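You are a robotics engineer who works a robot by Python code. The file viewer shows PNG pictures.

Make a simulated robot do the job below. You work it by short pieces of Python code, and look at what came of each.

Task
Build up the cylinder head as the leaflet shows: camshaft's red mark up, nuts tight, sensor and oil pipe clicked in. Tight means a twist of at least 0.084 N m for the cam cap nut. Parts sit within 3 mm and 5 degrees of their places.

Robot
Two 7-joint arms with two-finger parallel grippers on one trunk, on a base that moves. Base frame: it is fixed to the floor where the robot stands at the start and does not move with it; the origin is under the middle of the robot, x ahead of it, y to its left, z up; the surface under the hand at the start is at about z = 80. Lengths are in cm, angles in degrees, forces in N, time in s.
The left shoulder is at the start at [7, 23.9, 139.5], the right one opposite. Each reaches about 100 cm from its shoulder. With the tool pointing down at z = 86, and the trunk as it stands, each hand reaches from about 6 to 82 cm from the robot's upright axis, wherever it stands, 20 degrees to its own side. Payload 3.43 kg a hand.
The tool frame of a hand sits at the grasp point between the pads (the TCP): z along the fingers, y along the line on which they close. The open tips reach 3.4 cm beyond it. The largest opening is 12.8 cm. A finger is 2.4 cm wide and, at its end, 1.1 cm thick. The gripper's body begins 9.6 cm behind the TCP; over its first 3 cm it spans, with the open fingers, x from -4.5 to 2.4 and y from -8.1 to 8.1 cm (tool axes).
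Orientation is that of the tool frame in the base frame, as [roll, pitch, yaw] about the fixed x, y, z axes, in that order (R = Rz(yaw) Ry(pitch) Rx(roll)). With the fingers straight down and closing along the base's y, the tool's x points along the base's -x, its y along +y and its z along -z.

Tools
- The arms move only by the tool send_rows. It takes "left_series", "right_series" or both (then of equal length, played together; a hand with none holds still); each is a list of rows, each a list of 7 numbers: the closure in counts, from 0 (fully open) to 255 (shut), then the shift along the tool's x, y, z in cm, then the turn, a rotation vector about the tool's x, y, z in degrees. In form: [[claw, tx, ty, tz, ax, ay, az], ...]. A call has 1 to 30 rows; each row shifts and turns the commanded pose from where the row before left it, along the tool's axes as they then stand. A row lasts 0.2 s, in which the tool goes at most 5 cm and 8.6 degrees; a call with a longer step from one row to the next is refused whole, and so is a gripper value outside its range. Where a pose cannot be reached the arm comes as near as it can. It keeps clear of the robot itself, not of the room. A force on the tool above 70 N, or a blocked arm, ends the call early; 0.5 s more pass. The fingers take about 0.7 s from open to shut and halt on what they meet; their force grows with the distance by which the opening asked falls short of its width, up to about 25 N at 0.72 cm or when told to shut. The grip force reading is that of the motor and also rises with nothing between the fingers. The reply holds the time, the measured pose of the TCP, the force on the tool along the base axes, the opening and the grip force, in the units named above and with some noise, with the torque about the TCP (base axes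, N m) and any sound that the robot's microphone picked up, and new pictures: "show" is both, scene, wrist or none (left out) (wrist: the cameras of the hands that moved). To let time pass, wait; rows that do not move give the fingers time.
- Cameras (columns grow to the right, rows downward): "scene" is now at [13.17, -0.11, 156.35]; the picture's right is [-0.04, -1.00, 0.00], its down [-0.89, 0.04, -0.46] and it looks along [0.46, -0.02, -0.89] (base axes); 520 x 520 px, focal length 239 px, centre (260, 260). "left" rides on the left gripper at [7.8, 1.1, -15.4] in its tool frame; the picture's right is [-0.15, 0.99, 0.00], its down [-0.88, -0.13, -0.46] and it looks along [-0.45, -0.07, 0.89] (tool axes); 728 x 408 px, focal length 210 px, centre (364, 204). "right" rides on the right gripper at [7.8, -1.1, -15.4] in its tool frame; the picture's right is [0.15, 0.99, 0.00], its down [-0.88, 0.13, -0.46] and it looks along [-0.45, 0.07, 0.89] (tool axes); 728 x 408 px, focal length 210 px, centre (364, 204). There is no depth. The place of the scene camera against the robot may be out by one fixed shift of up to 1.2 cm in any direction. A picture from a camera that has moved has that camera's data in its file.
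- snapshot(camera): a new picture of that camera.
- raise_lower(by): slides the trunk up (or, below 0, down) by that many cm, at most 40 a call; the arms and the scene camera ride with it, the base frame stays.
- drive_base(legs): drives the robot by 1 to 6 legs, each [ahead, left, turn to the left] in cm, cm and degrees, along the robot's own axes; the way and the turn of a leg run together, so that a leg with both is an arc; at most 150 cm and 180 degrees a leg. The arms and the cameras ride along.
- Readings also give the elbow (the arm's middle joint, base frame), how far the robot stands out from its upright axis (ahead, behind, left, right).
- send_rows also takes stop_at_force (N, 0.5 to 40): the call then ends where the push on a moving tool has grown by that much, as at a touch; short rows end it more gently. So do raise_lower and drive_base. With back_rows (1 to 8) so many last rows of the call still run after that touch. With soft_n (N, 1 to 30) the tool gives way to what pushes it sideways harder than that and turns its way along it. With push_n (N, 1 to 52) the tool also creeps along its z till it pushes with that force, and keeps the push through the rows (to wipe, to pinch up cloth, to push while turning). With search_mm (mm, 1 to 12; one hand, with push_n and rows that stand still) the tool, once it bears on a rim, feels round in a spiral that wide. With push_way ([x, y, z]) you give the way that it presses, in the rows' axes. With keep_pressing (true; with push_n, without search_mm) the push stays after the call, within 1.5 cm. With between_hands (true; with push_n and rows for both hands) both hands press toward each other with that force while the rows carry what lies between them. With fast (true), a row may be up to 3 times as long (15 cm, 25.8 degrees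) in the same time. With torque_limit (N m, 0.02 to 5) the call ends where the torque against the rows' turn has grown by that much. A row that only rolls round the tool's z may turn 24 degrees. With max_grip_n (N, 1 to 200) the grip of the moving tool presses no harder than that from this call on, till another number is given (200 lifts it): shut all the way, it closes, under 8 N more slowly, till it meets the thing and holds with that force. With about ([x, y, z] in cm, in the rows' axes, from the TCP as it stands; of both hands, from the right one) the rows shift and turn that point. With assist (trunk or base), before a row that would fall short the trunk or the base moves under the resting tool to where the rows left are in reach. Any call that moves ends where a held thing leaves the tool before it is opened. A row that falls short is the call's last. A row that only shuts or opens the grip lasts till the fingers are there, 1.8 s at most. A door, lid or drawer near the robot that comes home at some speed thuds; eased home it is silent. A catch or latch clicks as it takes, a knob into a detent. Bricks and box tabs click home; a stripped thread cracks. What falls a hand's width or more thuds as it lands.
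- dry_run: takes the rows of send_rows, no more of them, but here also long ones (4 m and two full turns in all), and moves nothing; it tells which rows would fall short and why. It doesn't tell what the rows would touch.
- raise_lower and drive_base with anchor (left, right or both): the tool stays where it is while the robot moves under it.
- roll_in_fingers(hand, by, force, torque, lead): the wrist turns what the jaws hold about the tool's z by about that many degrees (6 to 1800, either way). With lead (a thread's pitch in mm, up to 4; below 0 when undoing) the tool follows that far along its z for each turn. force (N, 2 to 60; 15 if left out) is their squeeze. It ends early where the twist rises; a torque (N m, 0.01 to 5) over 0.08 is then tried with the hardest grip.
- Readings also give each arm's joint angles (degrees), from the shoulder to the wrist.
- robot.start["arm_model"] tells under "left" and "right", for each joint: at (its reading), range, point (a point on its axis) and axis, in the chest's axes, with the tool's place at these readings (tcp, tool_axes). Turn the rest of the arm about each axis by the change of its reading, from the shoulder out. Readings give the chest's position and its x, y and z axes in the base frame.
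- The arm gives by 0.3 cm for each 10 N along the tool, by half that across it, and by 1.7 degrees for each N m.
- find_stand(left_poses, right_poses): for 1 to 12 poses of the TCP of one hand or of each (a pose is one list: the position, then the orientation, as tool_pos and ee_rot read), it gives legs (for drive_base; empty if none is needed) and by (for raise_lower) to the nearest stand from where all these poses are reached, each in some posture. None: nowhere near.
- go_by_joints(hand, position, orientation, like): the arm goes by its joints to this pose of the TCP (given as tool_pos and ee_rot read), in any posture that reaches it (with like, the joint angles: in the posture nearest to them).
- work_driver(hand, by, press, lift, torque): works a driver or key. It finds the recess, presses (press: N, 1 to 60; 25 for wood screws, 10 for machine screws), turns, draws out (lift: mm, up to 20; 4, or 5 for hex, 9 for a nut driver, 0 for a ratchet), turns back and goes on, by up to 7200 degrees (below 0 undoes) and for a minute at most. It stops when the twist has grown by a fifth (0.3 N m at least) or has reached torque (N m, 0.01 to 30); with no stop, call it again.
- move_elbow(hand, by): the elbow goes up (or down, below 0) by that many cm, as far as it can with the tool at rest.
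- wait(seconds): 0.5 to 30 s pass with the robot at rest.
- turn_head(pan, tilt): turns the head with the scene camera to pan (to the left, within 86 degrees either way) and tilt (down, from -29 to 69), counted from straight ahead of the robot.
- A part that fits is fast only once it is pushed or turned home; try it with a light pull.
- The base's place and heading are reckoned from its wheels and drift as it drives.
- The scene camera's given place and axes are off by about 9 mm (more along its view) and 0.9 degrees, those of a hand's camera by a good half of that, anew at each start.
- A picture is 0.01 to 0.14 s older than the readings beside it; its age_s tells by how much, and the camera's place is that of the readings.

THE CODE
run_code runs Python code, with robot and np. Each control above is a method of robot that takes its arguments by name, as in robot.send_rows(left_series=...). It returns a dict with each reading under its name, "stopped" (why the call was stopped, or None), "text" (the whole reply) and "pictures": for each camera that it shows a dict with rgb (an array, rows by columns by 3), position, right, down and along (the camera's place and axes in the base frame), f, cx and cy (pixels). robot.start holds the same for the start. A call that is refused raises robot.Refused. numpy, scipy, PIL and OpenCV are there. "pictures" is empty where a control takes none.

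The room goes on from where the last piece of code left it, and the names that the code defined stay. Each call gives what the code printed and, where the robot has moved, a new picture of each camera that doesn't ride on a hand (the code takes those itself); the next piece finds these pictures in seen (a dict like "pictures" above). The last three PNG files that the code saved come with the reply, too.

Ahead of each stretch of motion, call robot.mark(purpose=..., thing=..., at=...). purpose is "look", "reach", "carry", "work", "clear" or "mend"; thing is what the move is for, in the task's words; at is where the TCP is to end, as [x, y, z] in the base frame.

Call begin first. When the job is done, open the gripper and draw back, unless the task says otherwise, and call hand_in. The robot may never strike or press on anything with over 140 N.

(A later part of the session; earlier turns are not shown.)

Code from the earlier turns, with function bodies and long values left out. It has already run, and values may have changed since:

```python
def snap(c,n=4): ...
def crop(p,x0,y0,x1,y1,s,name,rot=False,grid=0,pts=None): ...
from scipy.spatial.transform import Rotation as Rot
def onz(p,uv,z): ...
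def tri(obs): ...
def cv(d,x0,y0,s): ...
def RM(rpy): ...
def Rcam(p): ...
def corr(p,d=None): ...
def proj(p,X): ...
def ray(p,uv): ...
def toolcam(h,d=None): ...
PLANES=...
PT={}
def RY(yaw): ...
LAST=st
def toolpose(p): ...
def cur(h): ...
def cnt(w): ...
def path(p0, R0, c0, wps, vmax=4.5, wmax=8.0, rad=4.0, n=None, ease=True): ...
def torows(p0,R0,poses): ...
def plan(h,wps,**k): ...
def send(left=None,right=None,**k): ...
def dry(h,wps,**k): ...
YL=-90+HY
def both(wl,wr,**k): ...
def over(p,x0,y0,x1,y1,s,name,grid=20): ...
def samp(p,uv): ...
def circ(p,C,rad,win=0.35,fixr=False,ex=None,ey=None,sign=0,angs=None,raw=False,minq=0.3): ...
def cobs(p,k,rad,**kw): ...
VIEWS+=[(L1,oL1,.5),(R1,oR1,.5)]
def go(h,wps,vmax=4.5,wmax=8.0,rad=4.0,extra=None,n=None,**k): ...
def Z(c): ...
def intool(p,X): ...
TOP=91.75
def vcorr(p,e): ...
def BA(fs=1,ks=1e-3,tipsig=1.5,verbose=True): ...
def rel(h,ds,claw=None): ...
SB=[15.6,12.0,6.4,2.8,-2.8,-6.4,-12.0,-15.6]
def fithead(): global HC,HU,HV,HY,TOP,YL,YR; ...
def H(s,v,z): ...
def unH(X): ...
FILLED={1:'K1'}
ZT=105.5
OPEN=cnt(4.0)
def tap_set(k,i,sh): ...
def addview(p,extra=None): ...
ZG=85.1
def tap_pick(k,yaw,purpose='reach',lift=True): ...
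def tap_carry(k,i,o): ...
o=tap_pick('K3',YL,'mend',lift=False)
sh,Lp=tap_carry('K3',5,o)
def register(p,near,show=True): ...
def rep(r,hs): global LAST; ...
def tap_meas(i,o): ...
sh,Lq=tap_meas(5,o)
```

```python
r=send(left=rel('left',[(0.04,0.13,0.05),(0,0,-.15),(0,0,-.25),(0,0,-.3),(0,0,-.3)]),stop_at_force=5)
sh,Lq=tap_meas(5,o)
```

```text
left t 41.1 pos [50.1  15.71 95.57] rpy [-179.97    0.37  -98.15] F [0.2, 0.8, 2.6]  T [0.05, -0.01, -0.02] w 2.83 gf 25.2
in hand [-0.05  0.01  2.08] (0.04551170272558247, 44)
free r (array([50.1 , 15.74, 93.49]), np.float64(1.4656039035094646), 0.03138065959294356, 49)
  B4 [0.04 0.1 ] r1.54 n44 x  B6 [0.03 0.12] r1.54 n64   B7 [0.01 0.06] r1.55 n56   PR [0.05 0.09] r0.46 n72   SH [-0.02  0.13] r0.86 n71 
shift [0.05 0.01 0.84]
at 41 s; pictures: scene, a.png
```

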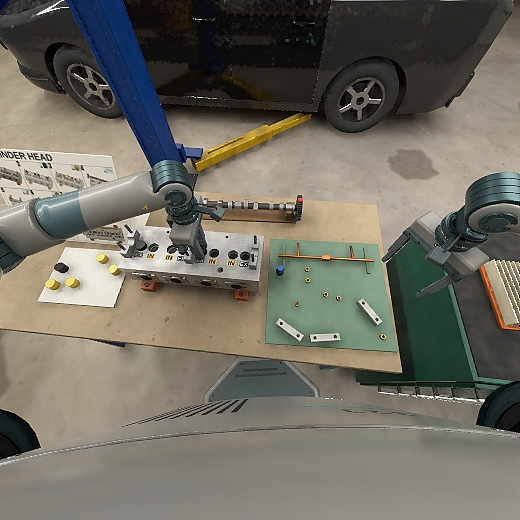

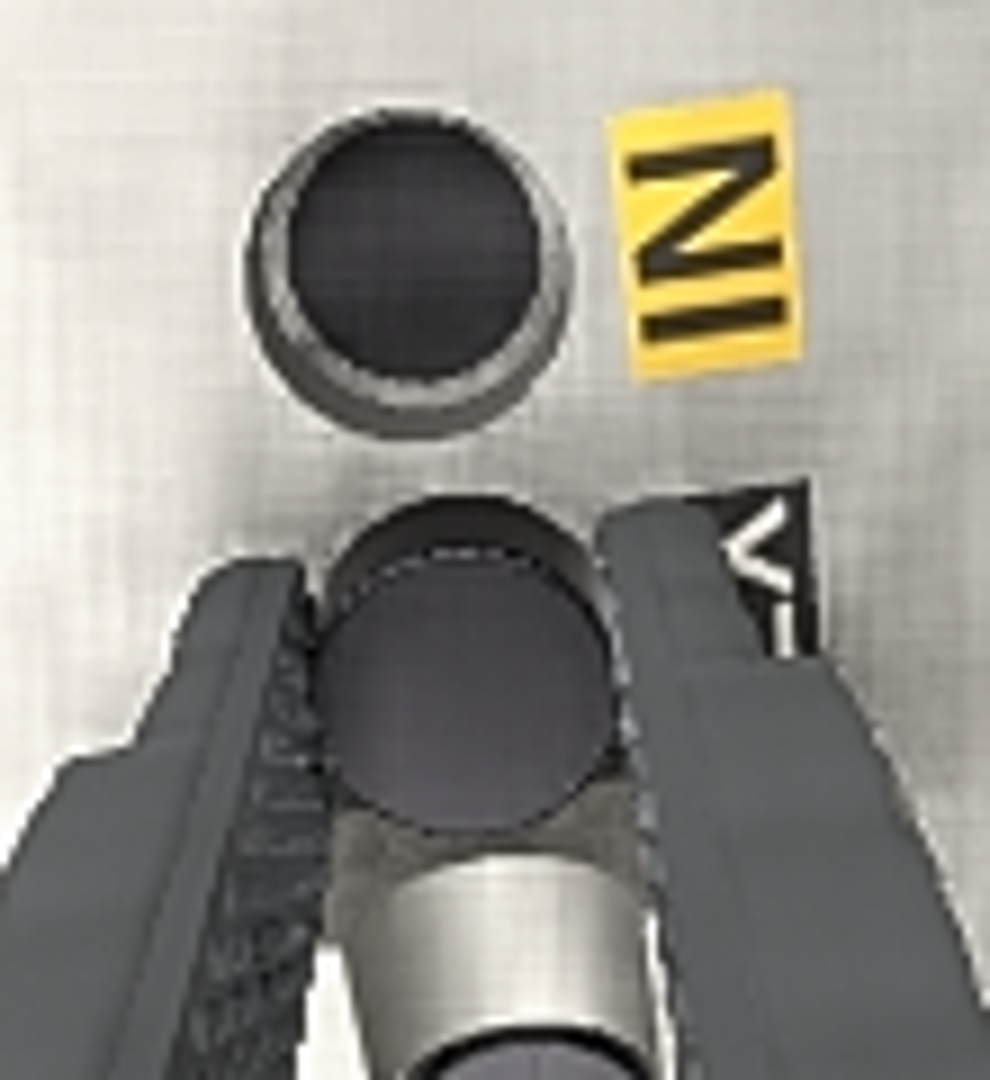

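```python
def tap_release(k,i):
    name='black (EX) tappet' if k[0]=='K' else 'yellow (IN) tappet'
    robot.mark(purpose='clear',thing=name,at=list(cur('left')[0]))
    send(left=[Z(OPEN)]); FILLED[i]=k
    p=snap('left',2); crop(p,300,110,430,230,6,'b.png')
    B=H(SB[i-1],0,TOP); d=register(p,B,show=False); d=np.zeros(3) if d is None else d
    C=circ(p,B+d+[0,0,1.2],1.47,win=.25,fixr=True); print('seated check: offset',unH(C[0]-d)-unH(B),C[2:])
def tap_set(k,i,sh,o):
    if np.hypot(*sh[:2])>.04:
        dz=min(sh[2]+.2,0)
        r=send(left=rel('left',[(sh[0]*.7,sh[1]*.7,dz*.5),(sh[0]*.3,sh[1]*.3,dz*.5)]))
        sh,_=tap_meas(i,o)
    for tr in range(3):
        assert np.hypot(*sh[:2])<.35
        dz=sh[2]-1.05
        r=send(left=rel('left',[(sh[0],sh[1],0.04 if tr else 0),(0,0,dz*.2),(0,0,dz*.25),(0,0,dz*.25),(0,0,dz*.3)]),stop_at_force=5)
        t,R=cur('left'); depth=TOP-(t[2]-o[2]-2.6); print('depth',depth)
        if depth>.6: break
        sh,_=tap_meas(i,o)
    assert depth>.6
    tap_release(k,i)
tap_release('K3',5)
o=tap_pick('K4',YL); sh,Lp=tap_carry('K4',8,o)
```

```text
left t 41.7 pos [49.96 15.59 95.38] rpy [-179.9     0.34  -98.19] F [-1.0, 0.1, 2.5] [-0.04, 0.68, 2.01] T [-0.02, -0.03, -0.03] w 3.91 gf 0.1
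seated check: offset [-0.06 -0.02  1.2 ] (0.04601358963212332, 44)
left t 46.6 pos [52.01 64.76 87.89] rpy [179.9   -0.   -98.69] F [1.2, -0.3, -0.1]  T [0.01, 0.01, -0.01] w 3.94 gf 0.0
K4 [51.9  64.66 83.14] 1.4965318042765756 0.013206374984172431 61
left t 48.3 pos [52.01 64.56 85.06] rpy [179.88  -0.08 -98.76] F [-0.7, 0.0, -0.6] [0.14, -0.01, 0.01] T [0.0, -0.03, 0.01] w 2.86 gf 24.6
in hand [-0.06 -0.    1.91] (0.025287197558048757, 45)
left t 54.2 pos [48.34  3.12 97.05] rpy [-179.72   -0.03  -98.63] F [-0.6, 0.5, -0.6]  T [-0.03, 0.01, 0.03] w 2.86 gf 25.2
in hand [-0.06 -0.01  1.91] (0.021285622614142685, 54)
  B6 [-0.08  0.02] r1.52 n66   B7 [-0.05  0.05] r1.50 n41 x  PR [-0.12  0.23] r0.37 n38 x  SH [-0.05  0.1 ] r0.85 n47 
shift [-0.22 -0.07 -0.82]
at 54 s; pictures: scene, b.png, c.png, a.png
```

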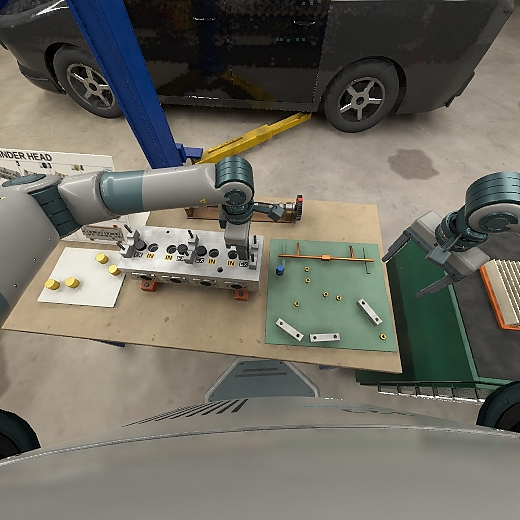

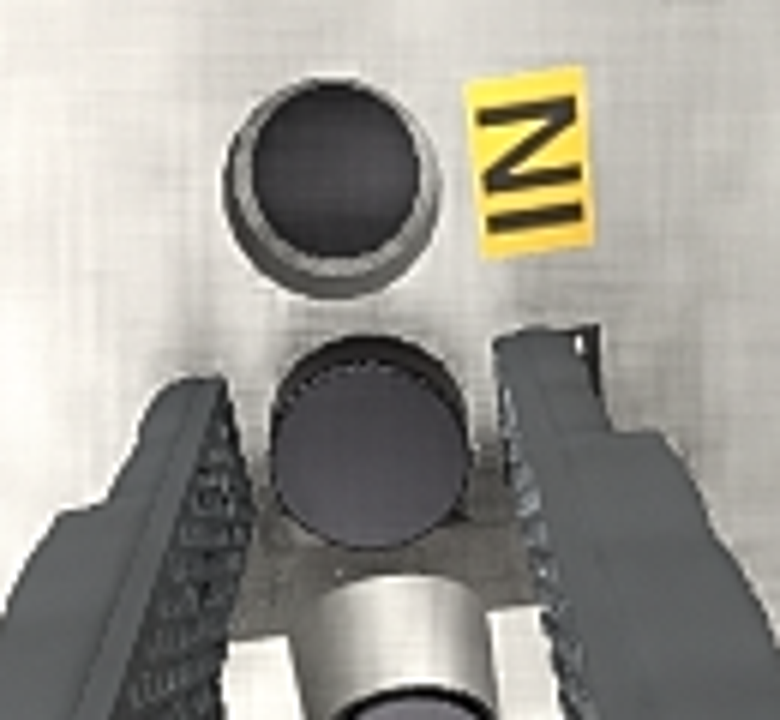

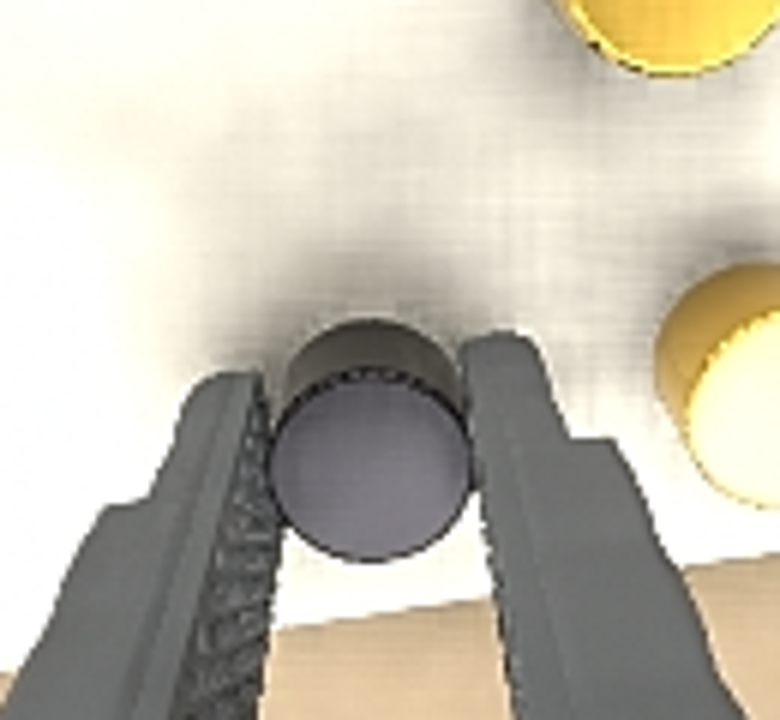

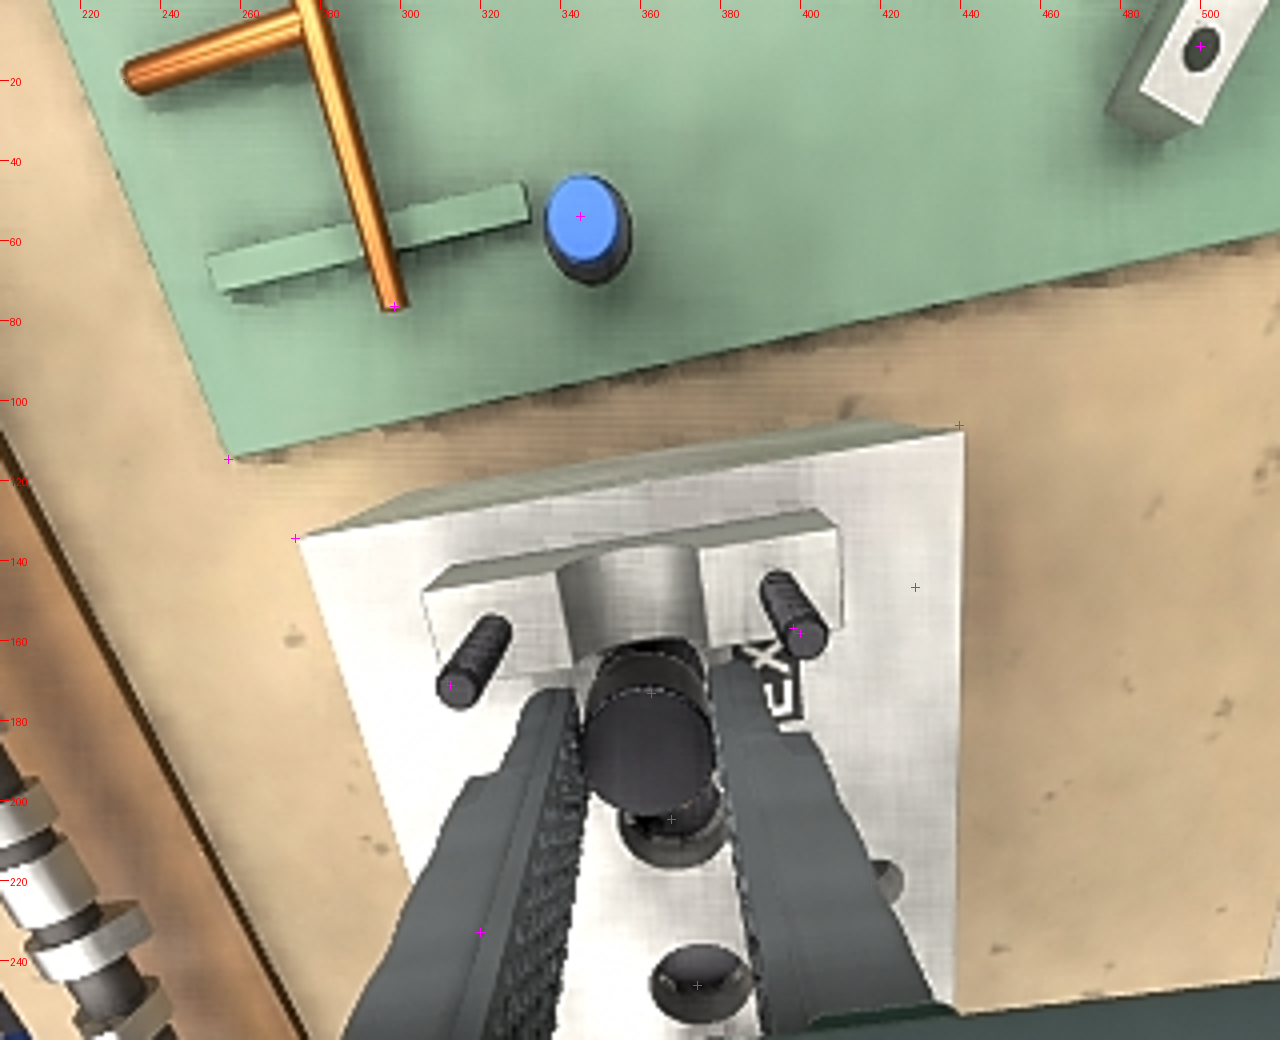

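```python
LB8=Lp
print(addview(Lp,{**cv(dict(sFR=(456,691),sNR=(806,638),cNR=(963,432),cFR=(301,537),gFL=(230,459),C1a=(1201,49)),200,0,4),'SE':cobs(Lp,'SE',1.0)}))
dz=sh[2]+.2
r=send(left=rel('left',[(sh[0]*.7,sh[1]*.7,dz*.5),(sh[0]*.3,sh[1]*.3,dz*.5)]))
sh,_=tap_meas(8,o)
```

```text
['B6', 'sFR', 'sNR', 'cNR', 'cFR', 'gFL', 'C1a', 'SE']
left t 55.0 pos [48.04  2.91 96.51] rpy [-179.75   -0.16  -98.76] F [-1.2, -0.8, 0.1]  T [-0.02, -0.01, -0.01] w 2.86 gf 25.5
in hand [-0.05 -0.01  1.91] (0.027956817901707787, 55)
free r (array([48.06,  2.95, 94.61]), np.float64(1.477345091845841), 0.02284435421373543, 54)
  B7 [-0.07 -0.  ] r1.53 n53   PR [-0.17  0.02] r0.18 n48 x  SH [-0.04  0.03] r0.87 n35 x
shift [ 0.08  0.1  -0.28]
at 55 s; pictures: scene, a.png
```

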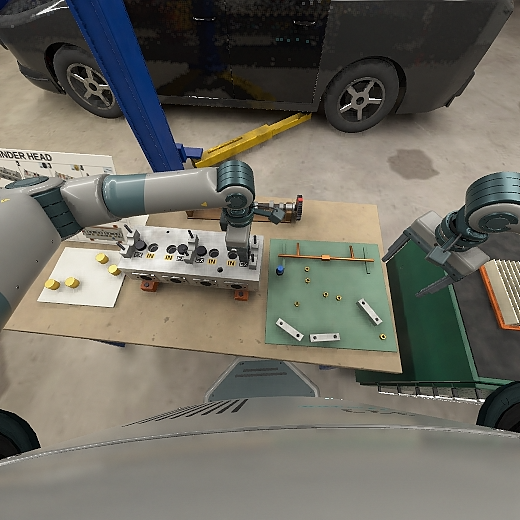

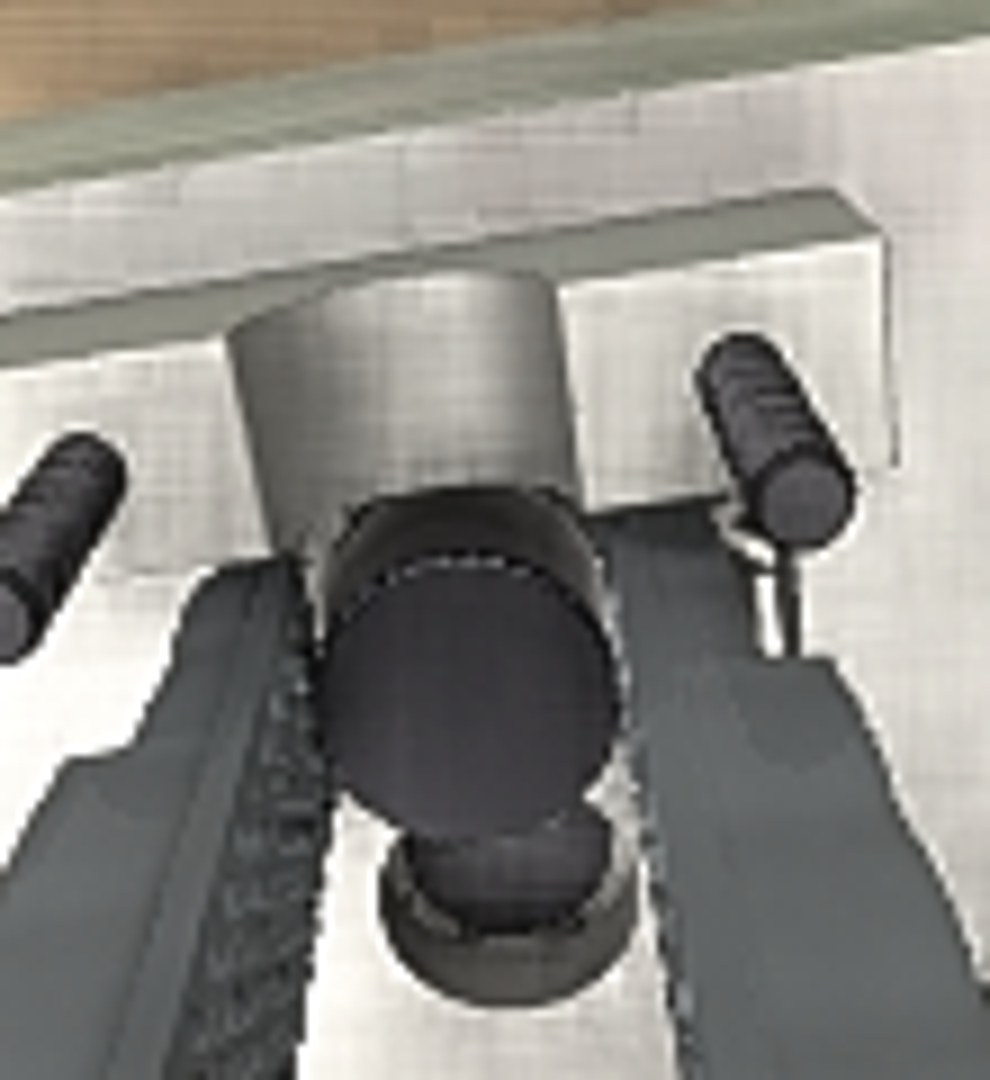

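```python
r=send(left=rel('left',[(sh[0],sh[1],0),(0,0,-.2),(0,0,-.25),(0,0,-.25),(0,0,-.2),(0,0,-.15),(0,0,-.15),(0,0,-.15)]),stop_at_force=3)
print(r['left_tool_pos'])
sh,_=tap_meas(8,o)
```

```text
left t 57.1 pos [48.09  3.02 95.45] rpy [-179.79   -0.04  -98.69] F [0.8, -0.7, -0.2]  T [0.02, -0.02, -0.04] w 2.86 gf 24.8
  stopped: stopped in row 8 (left hand): the force on the tool changed by as much as was asked; the commanded pose now lies on the row's line, as far along as the tool got ["stopped in row 8 (left hand): the force on the tool changed by as much as was asked; the commanded pose now lies on the row's line, as far along as the tool got"]
[48.06, 3.04, 95.36]
in hand [-0.06 -0.01  1.91] (0.01793319625845491, 61)
free r (array([48.11,  3.07, 93.54]), np.float64(1.4838034767750834), 0.014169402592791203, 62)
  B7 [-0.07  0.07] r1.52 n58   PR [ 0.01 -0.02] r0.28 n38 x  SH [-0.01  0.12] r0.90 n28 x
shift [0.03 0.05 0.78]
at 57 s; pictures: scene, a.png
```

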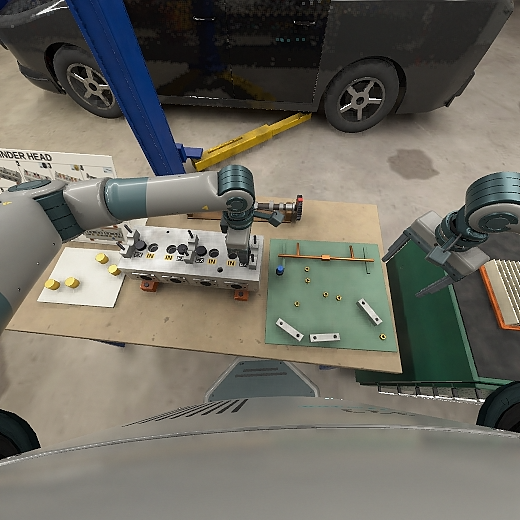

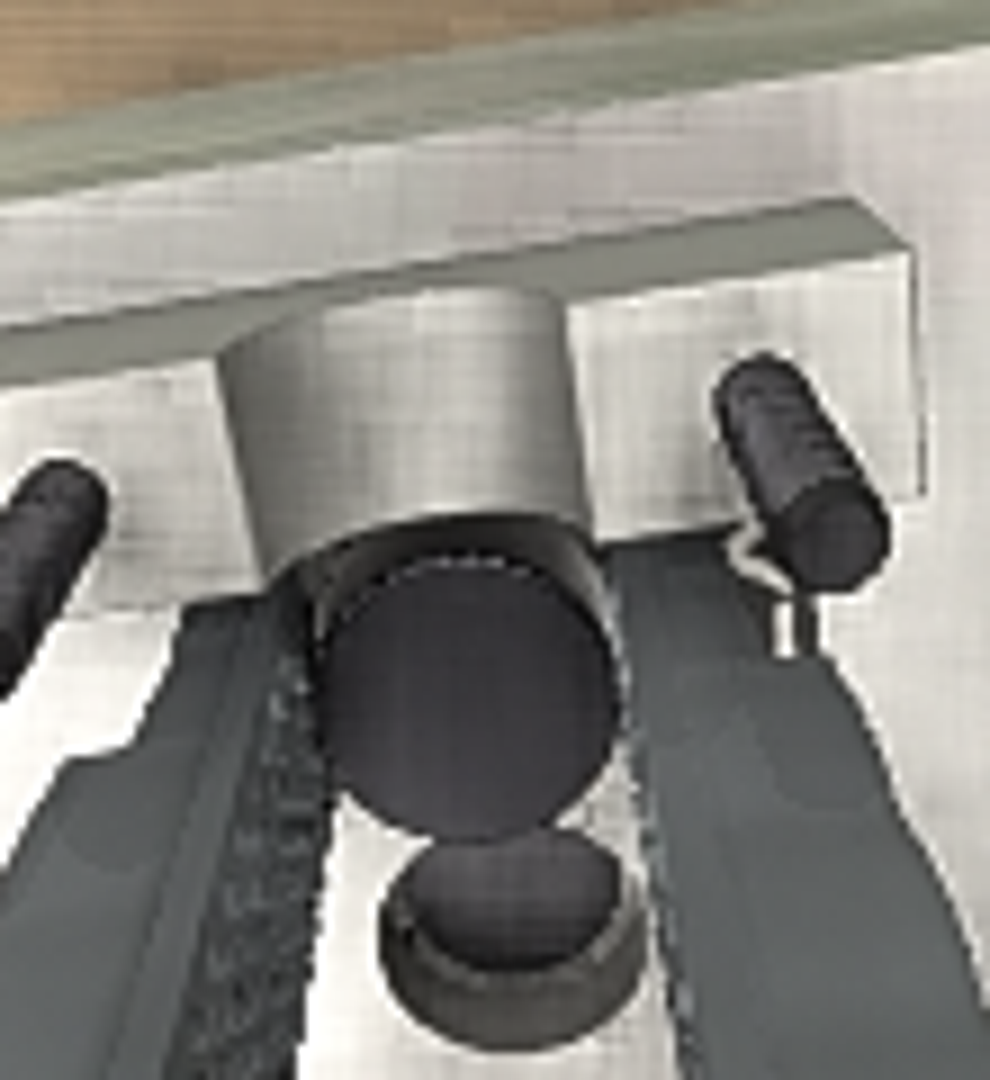

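```python
tap_release('K4',8)
ZG=85.3
def tap_set(k,i,sh,o):
    dz=min(sh[2]+.22,0); s=sh*.6
    r=send(left=rel('left',[(s[0]*.7,s[1]*.7,dz*.5),(s[0]*.3,s[1]*.3,dz*.5)]))
    sh,_=tap_meas(i,o)
    for tr in range(3):
        assert np.hypot(*sh[:2])<.35
        dz=95.52-cur('left')[0][2]
        r=send(left=rel('left',[(sh[0],sh[1],0.04 if tr else 0),(0,0,dz*.2),(0,0,dz*.25),(0,0,dz*.3),(0,0,dz*.25)]),stop_at_force=4)
        t,R=cur('left'); depth=TOP-(t[2]-o[2]-2.6); print('depth',depth)
        if depth>.55: break
        sh,_=tap_meas(i,o)
    assert depth>.55
    tap_release(k,i)
o=tap_pick('Y1',-120); sh,Lp=tap_carry('Y1',7,o)
```

```text
left t 57.8 pos [48.24  2.84 95.37] rpy [-179.81   -0.09  -98.71] F [1.0, 0.1, 0.0] [0.23, 0.39, -0.43] T [0.04, -0.01, -0.01] w 3.96 gf 0.1
seated check: offset [0.01 0.03 1.2 ] (0.016883601571248685, 57)
left t 62.3 pos [49.96 47.08 88.21] rpy [ 179.93   -0.23 -119.73] F [1.1, 0.1, -0.3]  T [-0.01, 0.0, 0.02] w 3.96 gf 0.1
Y1 [50.23 46.66 83.2 ] 1.4837218513942196 0.019024478954174917 61
left t 64.0 pos [50.12 46.62 85.53] rpy [ 179.78   -0.21 -119.72] F [0.2, -0.3, -0.6] [-0.09, 0.02, -0.08] T [-0.01, 0.0, -0.01] w 2.89 gf 24.7
in hand [-0.25 -0.01  2.38] (0.027555563183534693, 52)
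left t 68.8 pos [48.87  6.09 97.26] rpy [-179.5     0.32  -98.76] F [-0.1, 0.0, -0.7]  T [-0.01, 0.02, 0.04] w 2.89 gf 25.2
in hand [-0.2  -0.01  2.38] (0.03346466023933581, 48)
  B6 [0.1  0.06] r1.52 n63   B8 [0.12 0.05] r1.49 n54   PR [ 0.01 -0.04] r0.53 n22 x  SH [0.11 0.08] r0.83 n60 
shift [-0.09  0.37 -0.56]
at 69 s; pictures: scene, b.png, c.png, a.png
```

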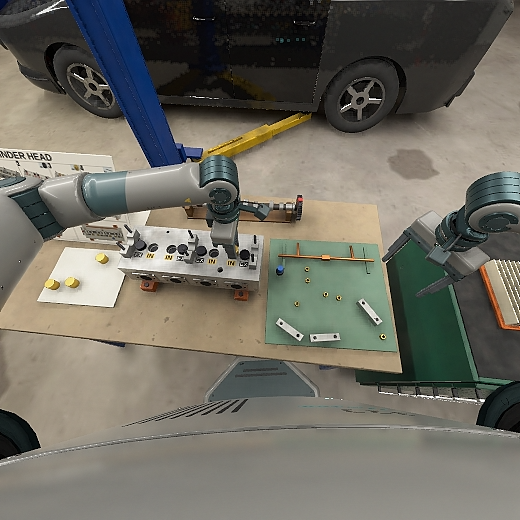

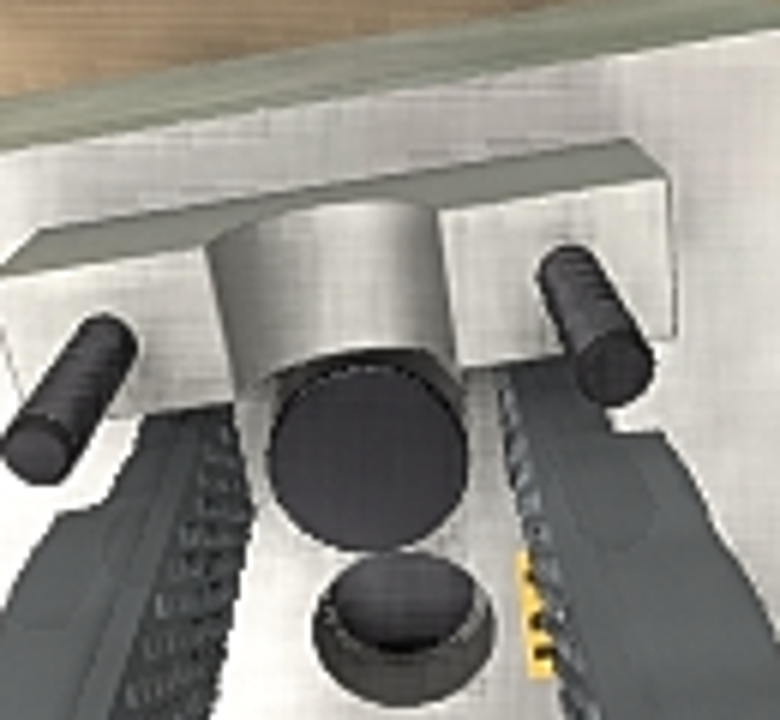

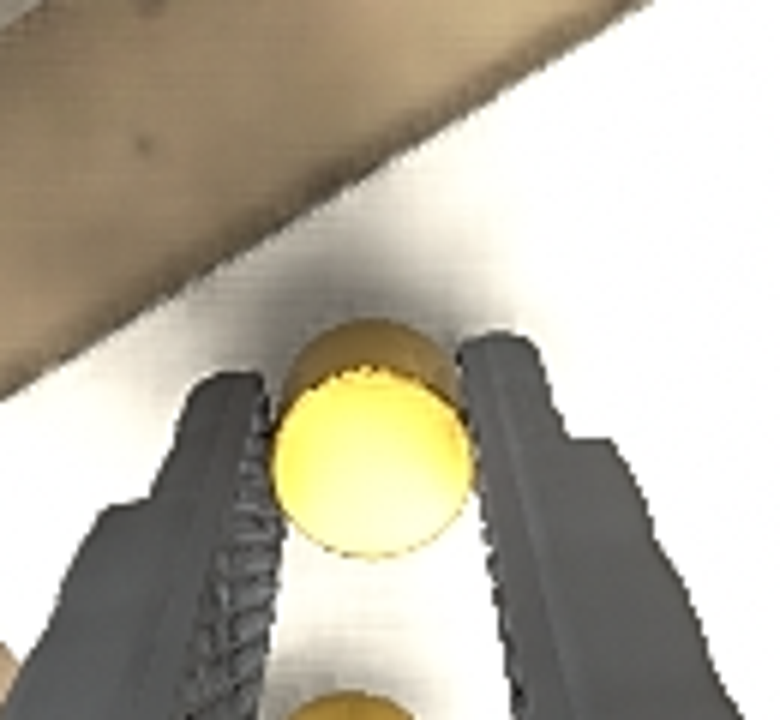

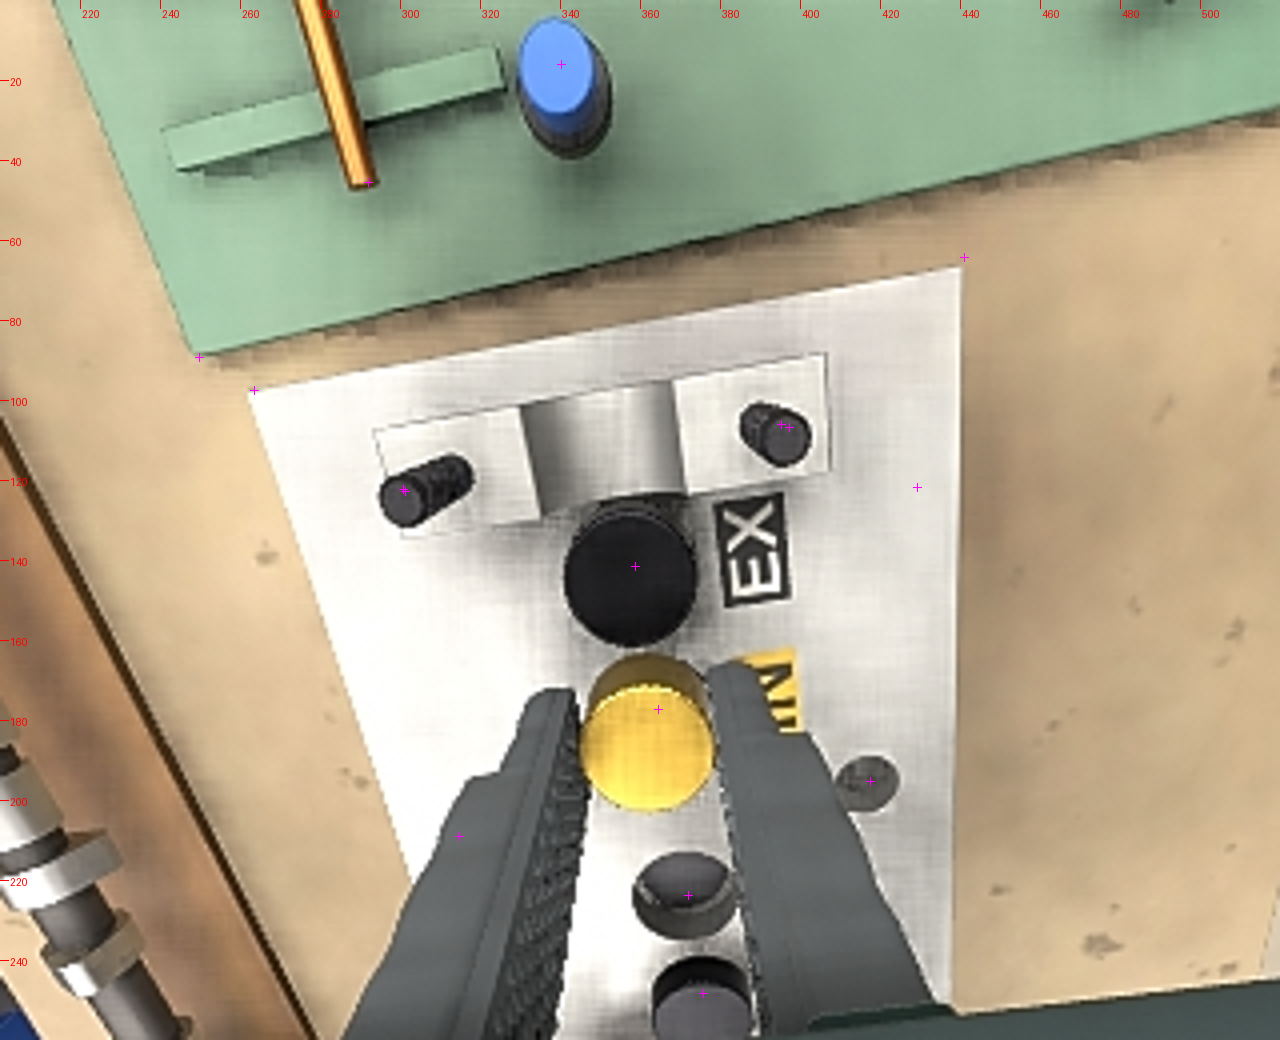

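```python
LB7=Lp
print(addview(Lp,{**cv(dict(sFR=(402,501),sNR=(785,440),cNR=(961,267),cFR=(248,392),gFL=(194,358)),200,0,4),'SE':cobs(Lp,'SE',1.0),'SH':cobs(Lp,'SH',.86,sign=1,win=.25)}))
tap_set('Y1',7,sh*np.array([1,1.3,1]),o)
o=tap_pick('Y2',YL); sh,Lp=tap_carry('Y2',6,o)
```

```text
['B6', 'sFR', 'sNR', 'cNR', 'cFR', 'gFL', 'SE', 'SH']
left t 69.5 pos [48.73  6.38 96.92] rpy [-179.61    0.38  -98.78] F [-0.2, -0.3, -0.3]  T [0.05, 0.02, 0.0] w 2.89 gf 25.2
in hand [-0.17  0.01  2.38] (0.03814070119633306, 54)
free r (array([48.78,  6.56, 94.54]), np.float64(1.4606641469576025), 0.019497568947929977, 56)
  B6 [-0.    0.07] r1.52 n66   B8 [0.02 0.05] r1.49 n51   PR [0.05 0.01] r0.38 n40 x  SH [-0.01  0.1 ] r0.84 n61 
shift [-0.03  0.11 -0.22]
left t 70.9 pos [48.59  6.46 96.54] rpy [-179.42    0.21  -98.74] F [0.2, 0.3, -0.2]  T [-0.02, 0.06, 0.02] w 2.89 gf 24.9
  stopped: stopped in row 5 (left hand): the force on the tool changed by as much as was asked; the commanded pose now lies on the row's line, as far along as the tool got ["stopped in row 5 (left hand): the force on the tool changed by as much as was asked; the commanded pose now lies on the row's line, as far along as the tool got"]
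depth 0.161611404237334
in hand [-0.18  0.01  2.38] (0.0293348754755145, 58)
free r (array([48.66,  6.64, 94.16]), np.float64(1.4616719732529633), 0.015092132829515048, 60)
  B6 [-0.05  0.02] r1.52 n68   B8 [-0.02  0.01] r1.50 n58   PR [-0.03  0.03] r0.43 n33 x  SH [-0.04  0.05] r0.83 n58 
shift [ 0.05 -0.02  0.16]
left t 72.3 pos [48.63  6.46 96.51] rpy [-179.44    0.18  -98.73] F [0.8, -0.6, -0.7]  T [-0.04, -0.03, -0.05] w 2.89 gf 24.5
  stopped: stopped in row 4 (left hand): the force on the tool changed by as much as was asked; the commanded pose now lies on the row's line, as far along as the tool got ["stopped in row 4 (left hand): the force on the tool changed by as much as was asked; the commanded pose now lies on the row's line, as far along as the tool got"]
depth 0.195935441417177
in hand [-0.18  0.01  2.38] (0.029996533875875198, 58)
free r (array([48.69,  6.63, 94.13]), np.float64(1.4632691390232915), 0.01596241030214074, 59)
  B6 [-0.04  0.01] r1.52 n69   B8 [-0.01  0.  ] r1.50 n57   PR [-0.02  0.03] r0.44 n35 x  SH [-0.03  0.04] r0.84 n59 
shift [ 0.02 -0.02  0.19]
left t 73.7 pos [48.8   6.47 95.69] rpy [-179.6     0.33  -98.71] F [-0.3, -0.7, -0.7]  T [0.0, -0.01, 0.01] w 2.89 gf 24.7
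depth 1.0086444539532522
left t 74.2 pos [48.81  6.48 95.7 ] rpy [-179.66    0.38  -98.71] F [-0.4, -0.6, -0.7] [-0.13, -0.14, -0.25] T [-0.01, 0.0, 0.01] w 3.96 gf 0.1
seated check: offset [-0.  -0.   1.2] (0.019453182661755553, 61)
left t 78.9 pos [54.56 51.74 87.93] rpy [179.84   0.1  -98.38] F [-0.3, -0.2, 0.0]  T [0.01, 0.0, 0.03] w 3.96 gf 0.0
Y2 [54.81 51.96 83.21] 1.5050719141862319 0.019599783545566574 57
left t 80.7 pos [54.66 51.94 85.38] rpy [179.75  -0.01 -98.34] F [0.0, 1.1, 0.8] [-0.3, -0.28, -0.13] T [0.01, 0.0, 0.0] w 2.88 gf 24.6
in hand [-0.08  0.02  2.23] (0.03484417832835662, 42)
left t 85.3 pos [49.56 12.12 97.22] rpy [-179.61   -0.22  -98.71] F [-0.1, -0.7, -0.2]  T [0.0, -0.01, 0.03] w 2.88 gf 25.4
in hand [-0.04 -0.02  2.23] (0.028201843275614258, 53)
  B5 [-0.02 -0.12] r1.46 n38 x  B7 [-0.06  0.01] r1.46 n51 x  B8 [0.03 0.04] r1.50 n58   PR [-0.  0.] r0.45 n72   SH [0.02 0.01] r0.85 n72 
shift [-0.02  0.02 -0.66]
at 85 s; pictures: scene, b.png, c.png, a.png
```

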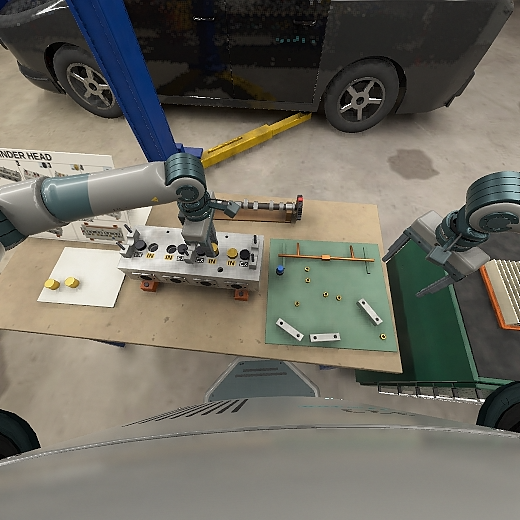

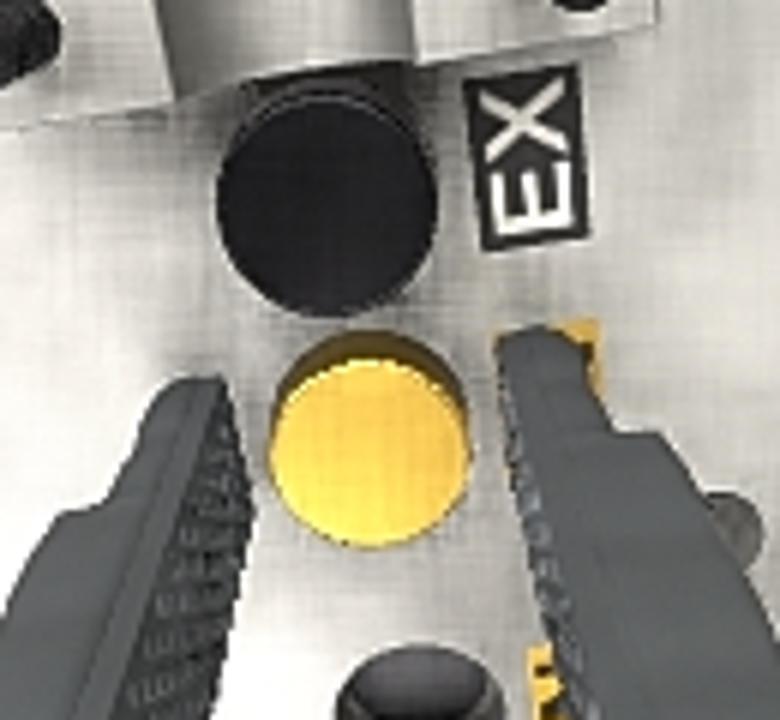

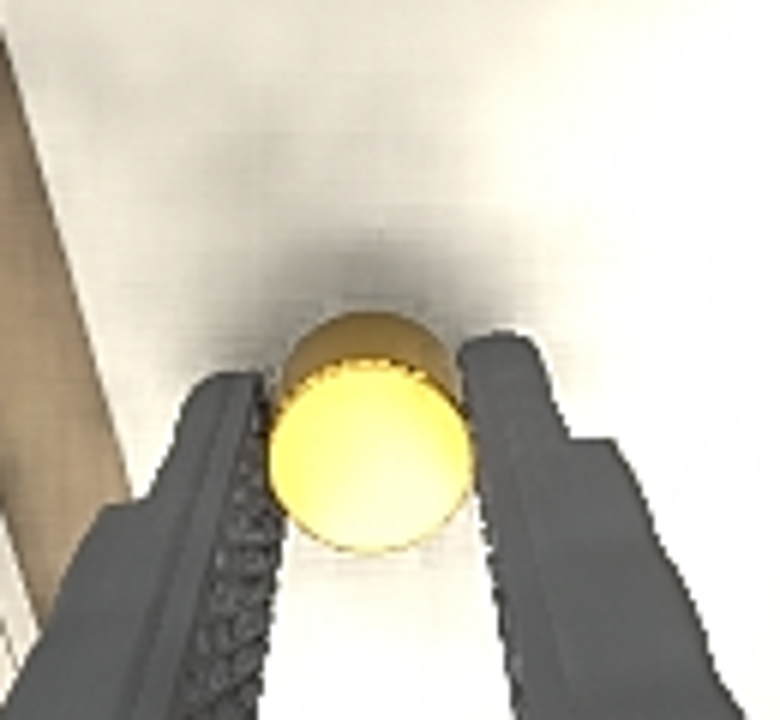

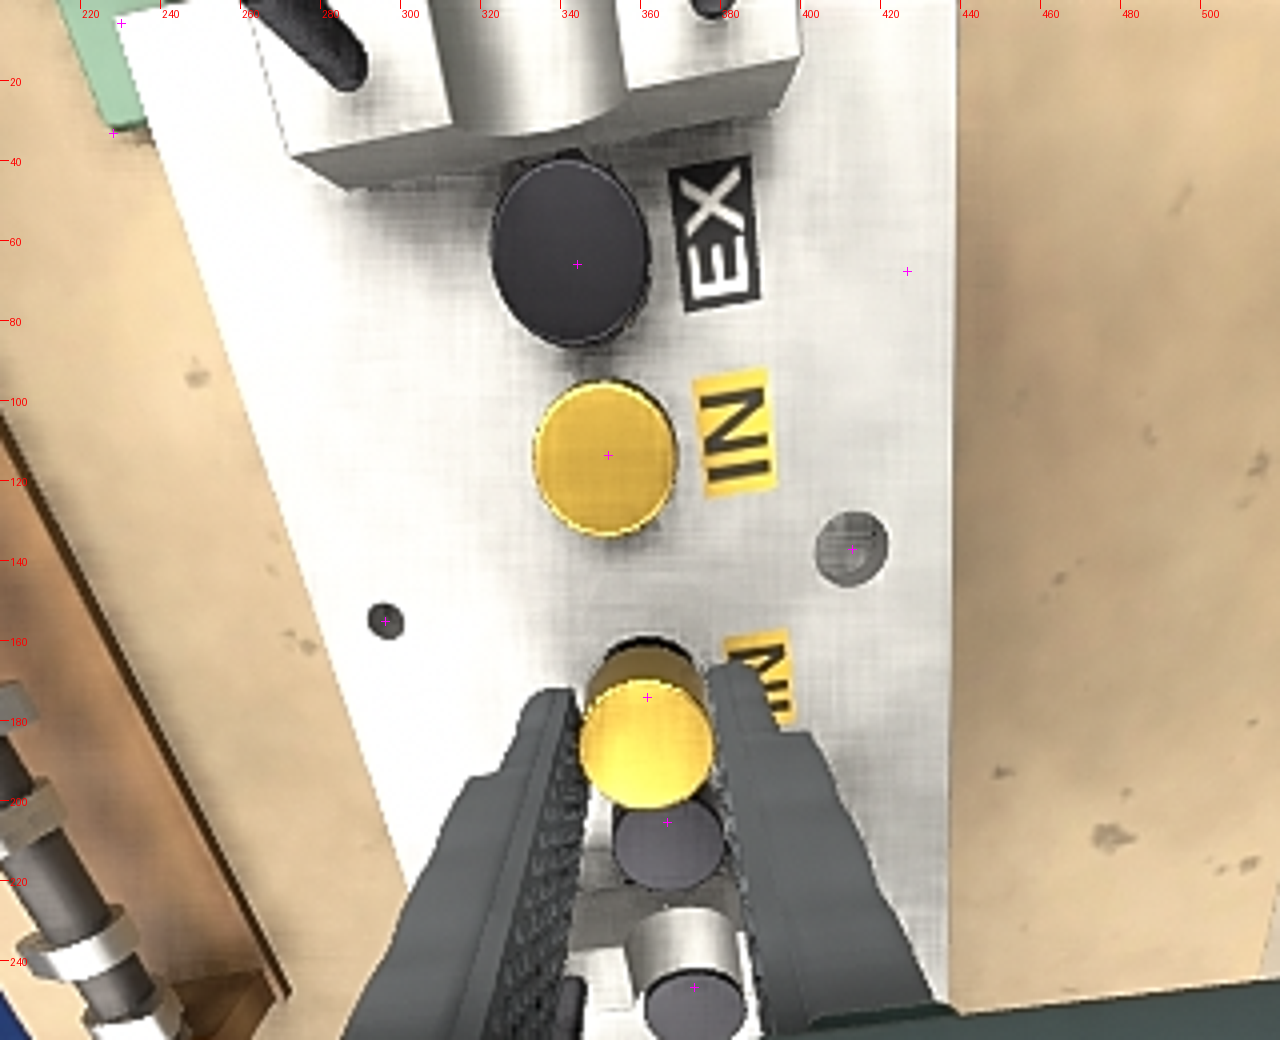

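```python
def tap_set(k,i,sh,o):
    dz=min(sh[2]+.22,0); s=sh*.7
    r=send(left=rel('left',[(s[0]*.7,s[1]*.7,dz*.5),(s[0]*.3,s[1]*.3,dz*.5)]))
    sh,_=tap_meas(i,o)
    for tr in range(3):
        assert np.hypot(*sh[:2])<.35
        dz=95.55-cur('left')[0][2]
        r=send(left=rel('left',[(sh[0],sh[1],0.04 if tr else 0),(0,0,dz*.2),(0,0,dz*.25),(0,0,dz*.3),(0,0,dz*.25)]),stop_at_force=9)
        t,R=cur('left'); depth=TOP-(t[2]-o[2]-2.6); print('depth',depth)
        if depth>.55: break
        sh,_=tap_meas(i,o)
    assert depth>.55
    tap_release(k,i)
LB6=Lp
tap_set('Y2',6,sh,o)
o=tap_pick('Y3',YL); sh,Lp=tap_carry('Y3',3,o)
```

```text
left t 86.3 pos [49.54 12.2  96.81] rpy [-179.7    -0.17  -98.77] F [1.5, 0.3, -0.3]  T [-0.03, 0.0, -0.01] w 2.88 gf 24.8
in hand [-0.04 -0.    2.23] (0.029348545025886574, 55)
free r (array([49.56, 12.23, 94.58]), np.float64(1.478936249598371), 0.02541643966816509, 59)
  B5 [-0.05  0.1 ] r1.39 n39 x  B7 [-0.1   0.08] r1.46 n49 x  B8 [-0.03  0.1 ] r1.50 n61   PR [-0.04  0.07] r0.45 n72   SH [-0.04  0.09] r0.85 n72 
shift [-0.03  0.01 -0.25]
left t 87.7 pos [49.62 12.26 95.53] rpy [-179.73   -0.14  -98.8 ] F [-0.4, -0.7, -0.5]  T [0.0, 0.03, -0.01] w 2.88 gf 25.6
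depth 1.0330605370162544
left t 88.3 pos [49.62 12.27 95.54] rpy [-179.78   -0.1   -98.79] F [-0.2, 0.4, -0.5] [-0.03, -0.27, -0.68] T [0.01, 0.0, -0.04] w 3.98 gf 0.0
seated check: offset [-0.01  0.03  1.2 ] (0.02626319015123546, 54)
left t 93.2 pos [45.95 59.26 87.96] rpy [-179.72    0.04  -98.33] F [-1.2, -0.9, 0.4]  T [0.0, 0.0, 0.02] w 3.98 gf 0.1
Y3 [46.32 59.26 83.21] 1.5098081095721092 0.020110485988538596 52
left t 94.8 pos [46.29 59.18 85.31] rpy [-179.84   -0.07  -98.32] F [0.1, 0.4, -0.6] [0.09, 0.08, 0.1] T [0.0, -0.03, 0.03] w 2.85 gf 25.1
in hand [-0.09  0.01  2.16] (0.036968132974139256, 49)
left t 99.1 pos [51.58 24.58 97.11] rpy [179.98  -0.1  -98.6 ] F [0.8, 0.7, -0.5]  T [0.0, 0.03, -0.01] w 2.85 gf 25.2
in hand [-0.07 -0.02  2.16] (0.02840150817313636, 50)
  B2 [-0.04 -0.08] r1.52 n55   B4 [-0.03 -0.09] r1.50 n52   B5 [-0.05 -0.05] r1.50 n60   PL [-0.02 -0.12] r0.38 n37 x
shift [-0.15  0.08 -0.62]
at 99 s; pictures: scene, b.png, c.png, a.png
```

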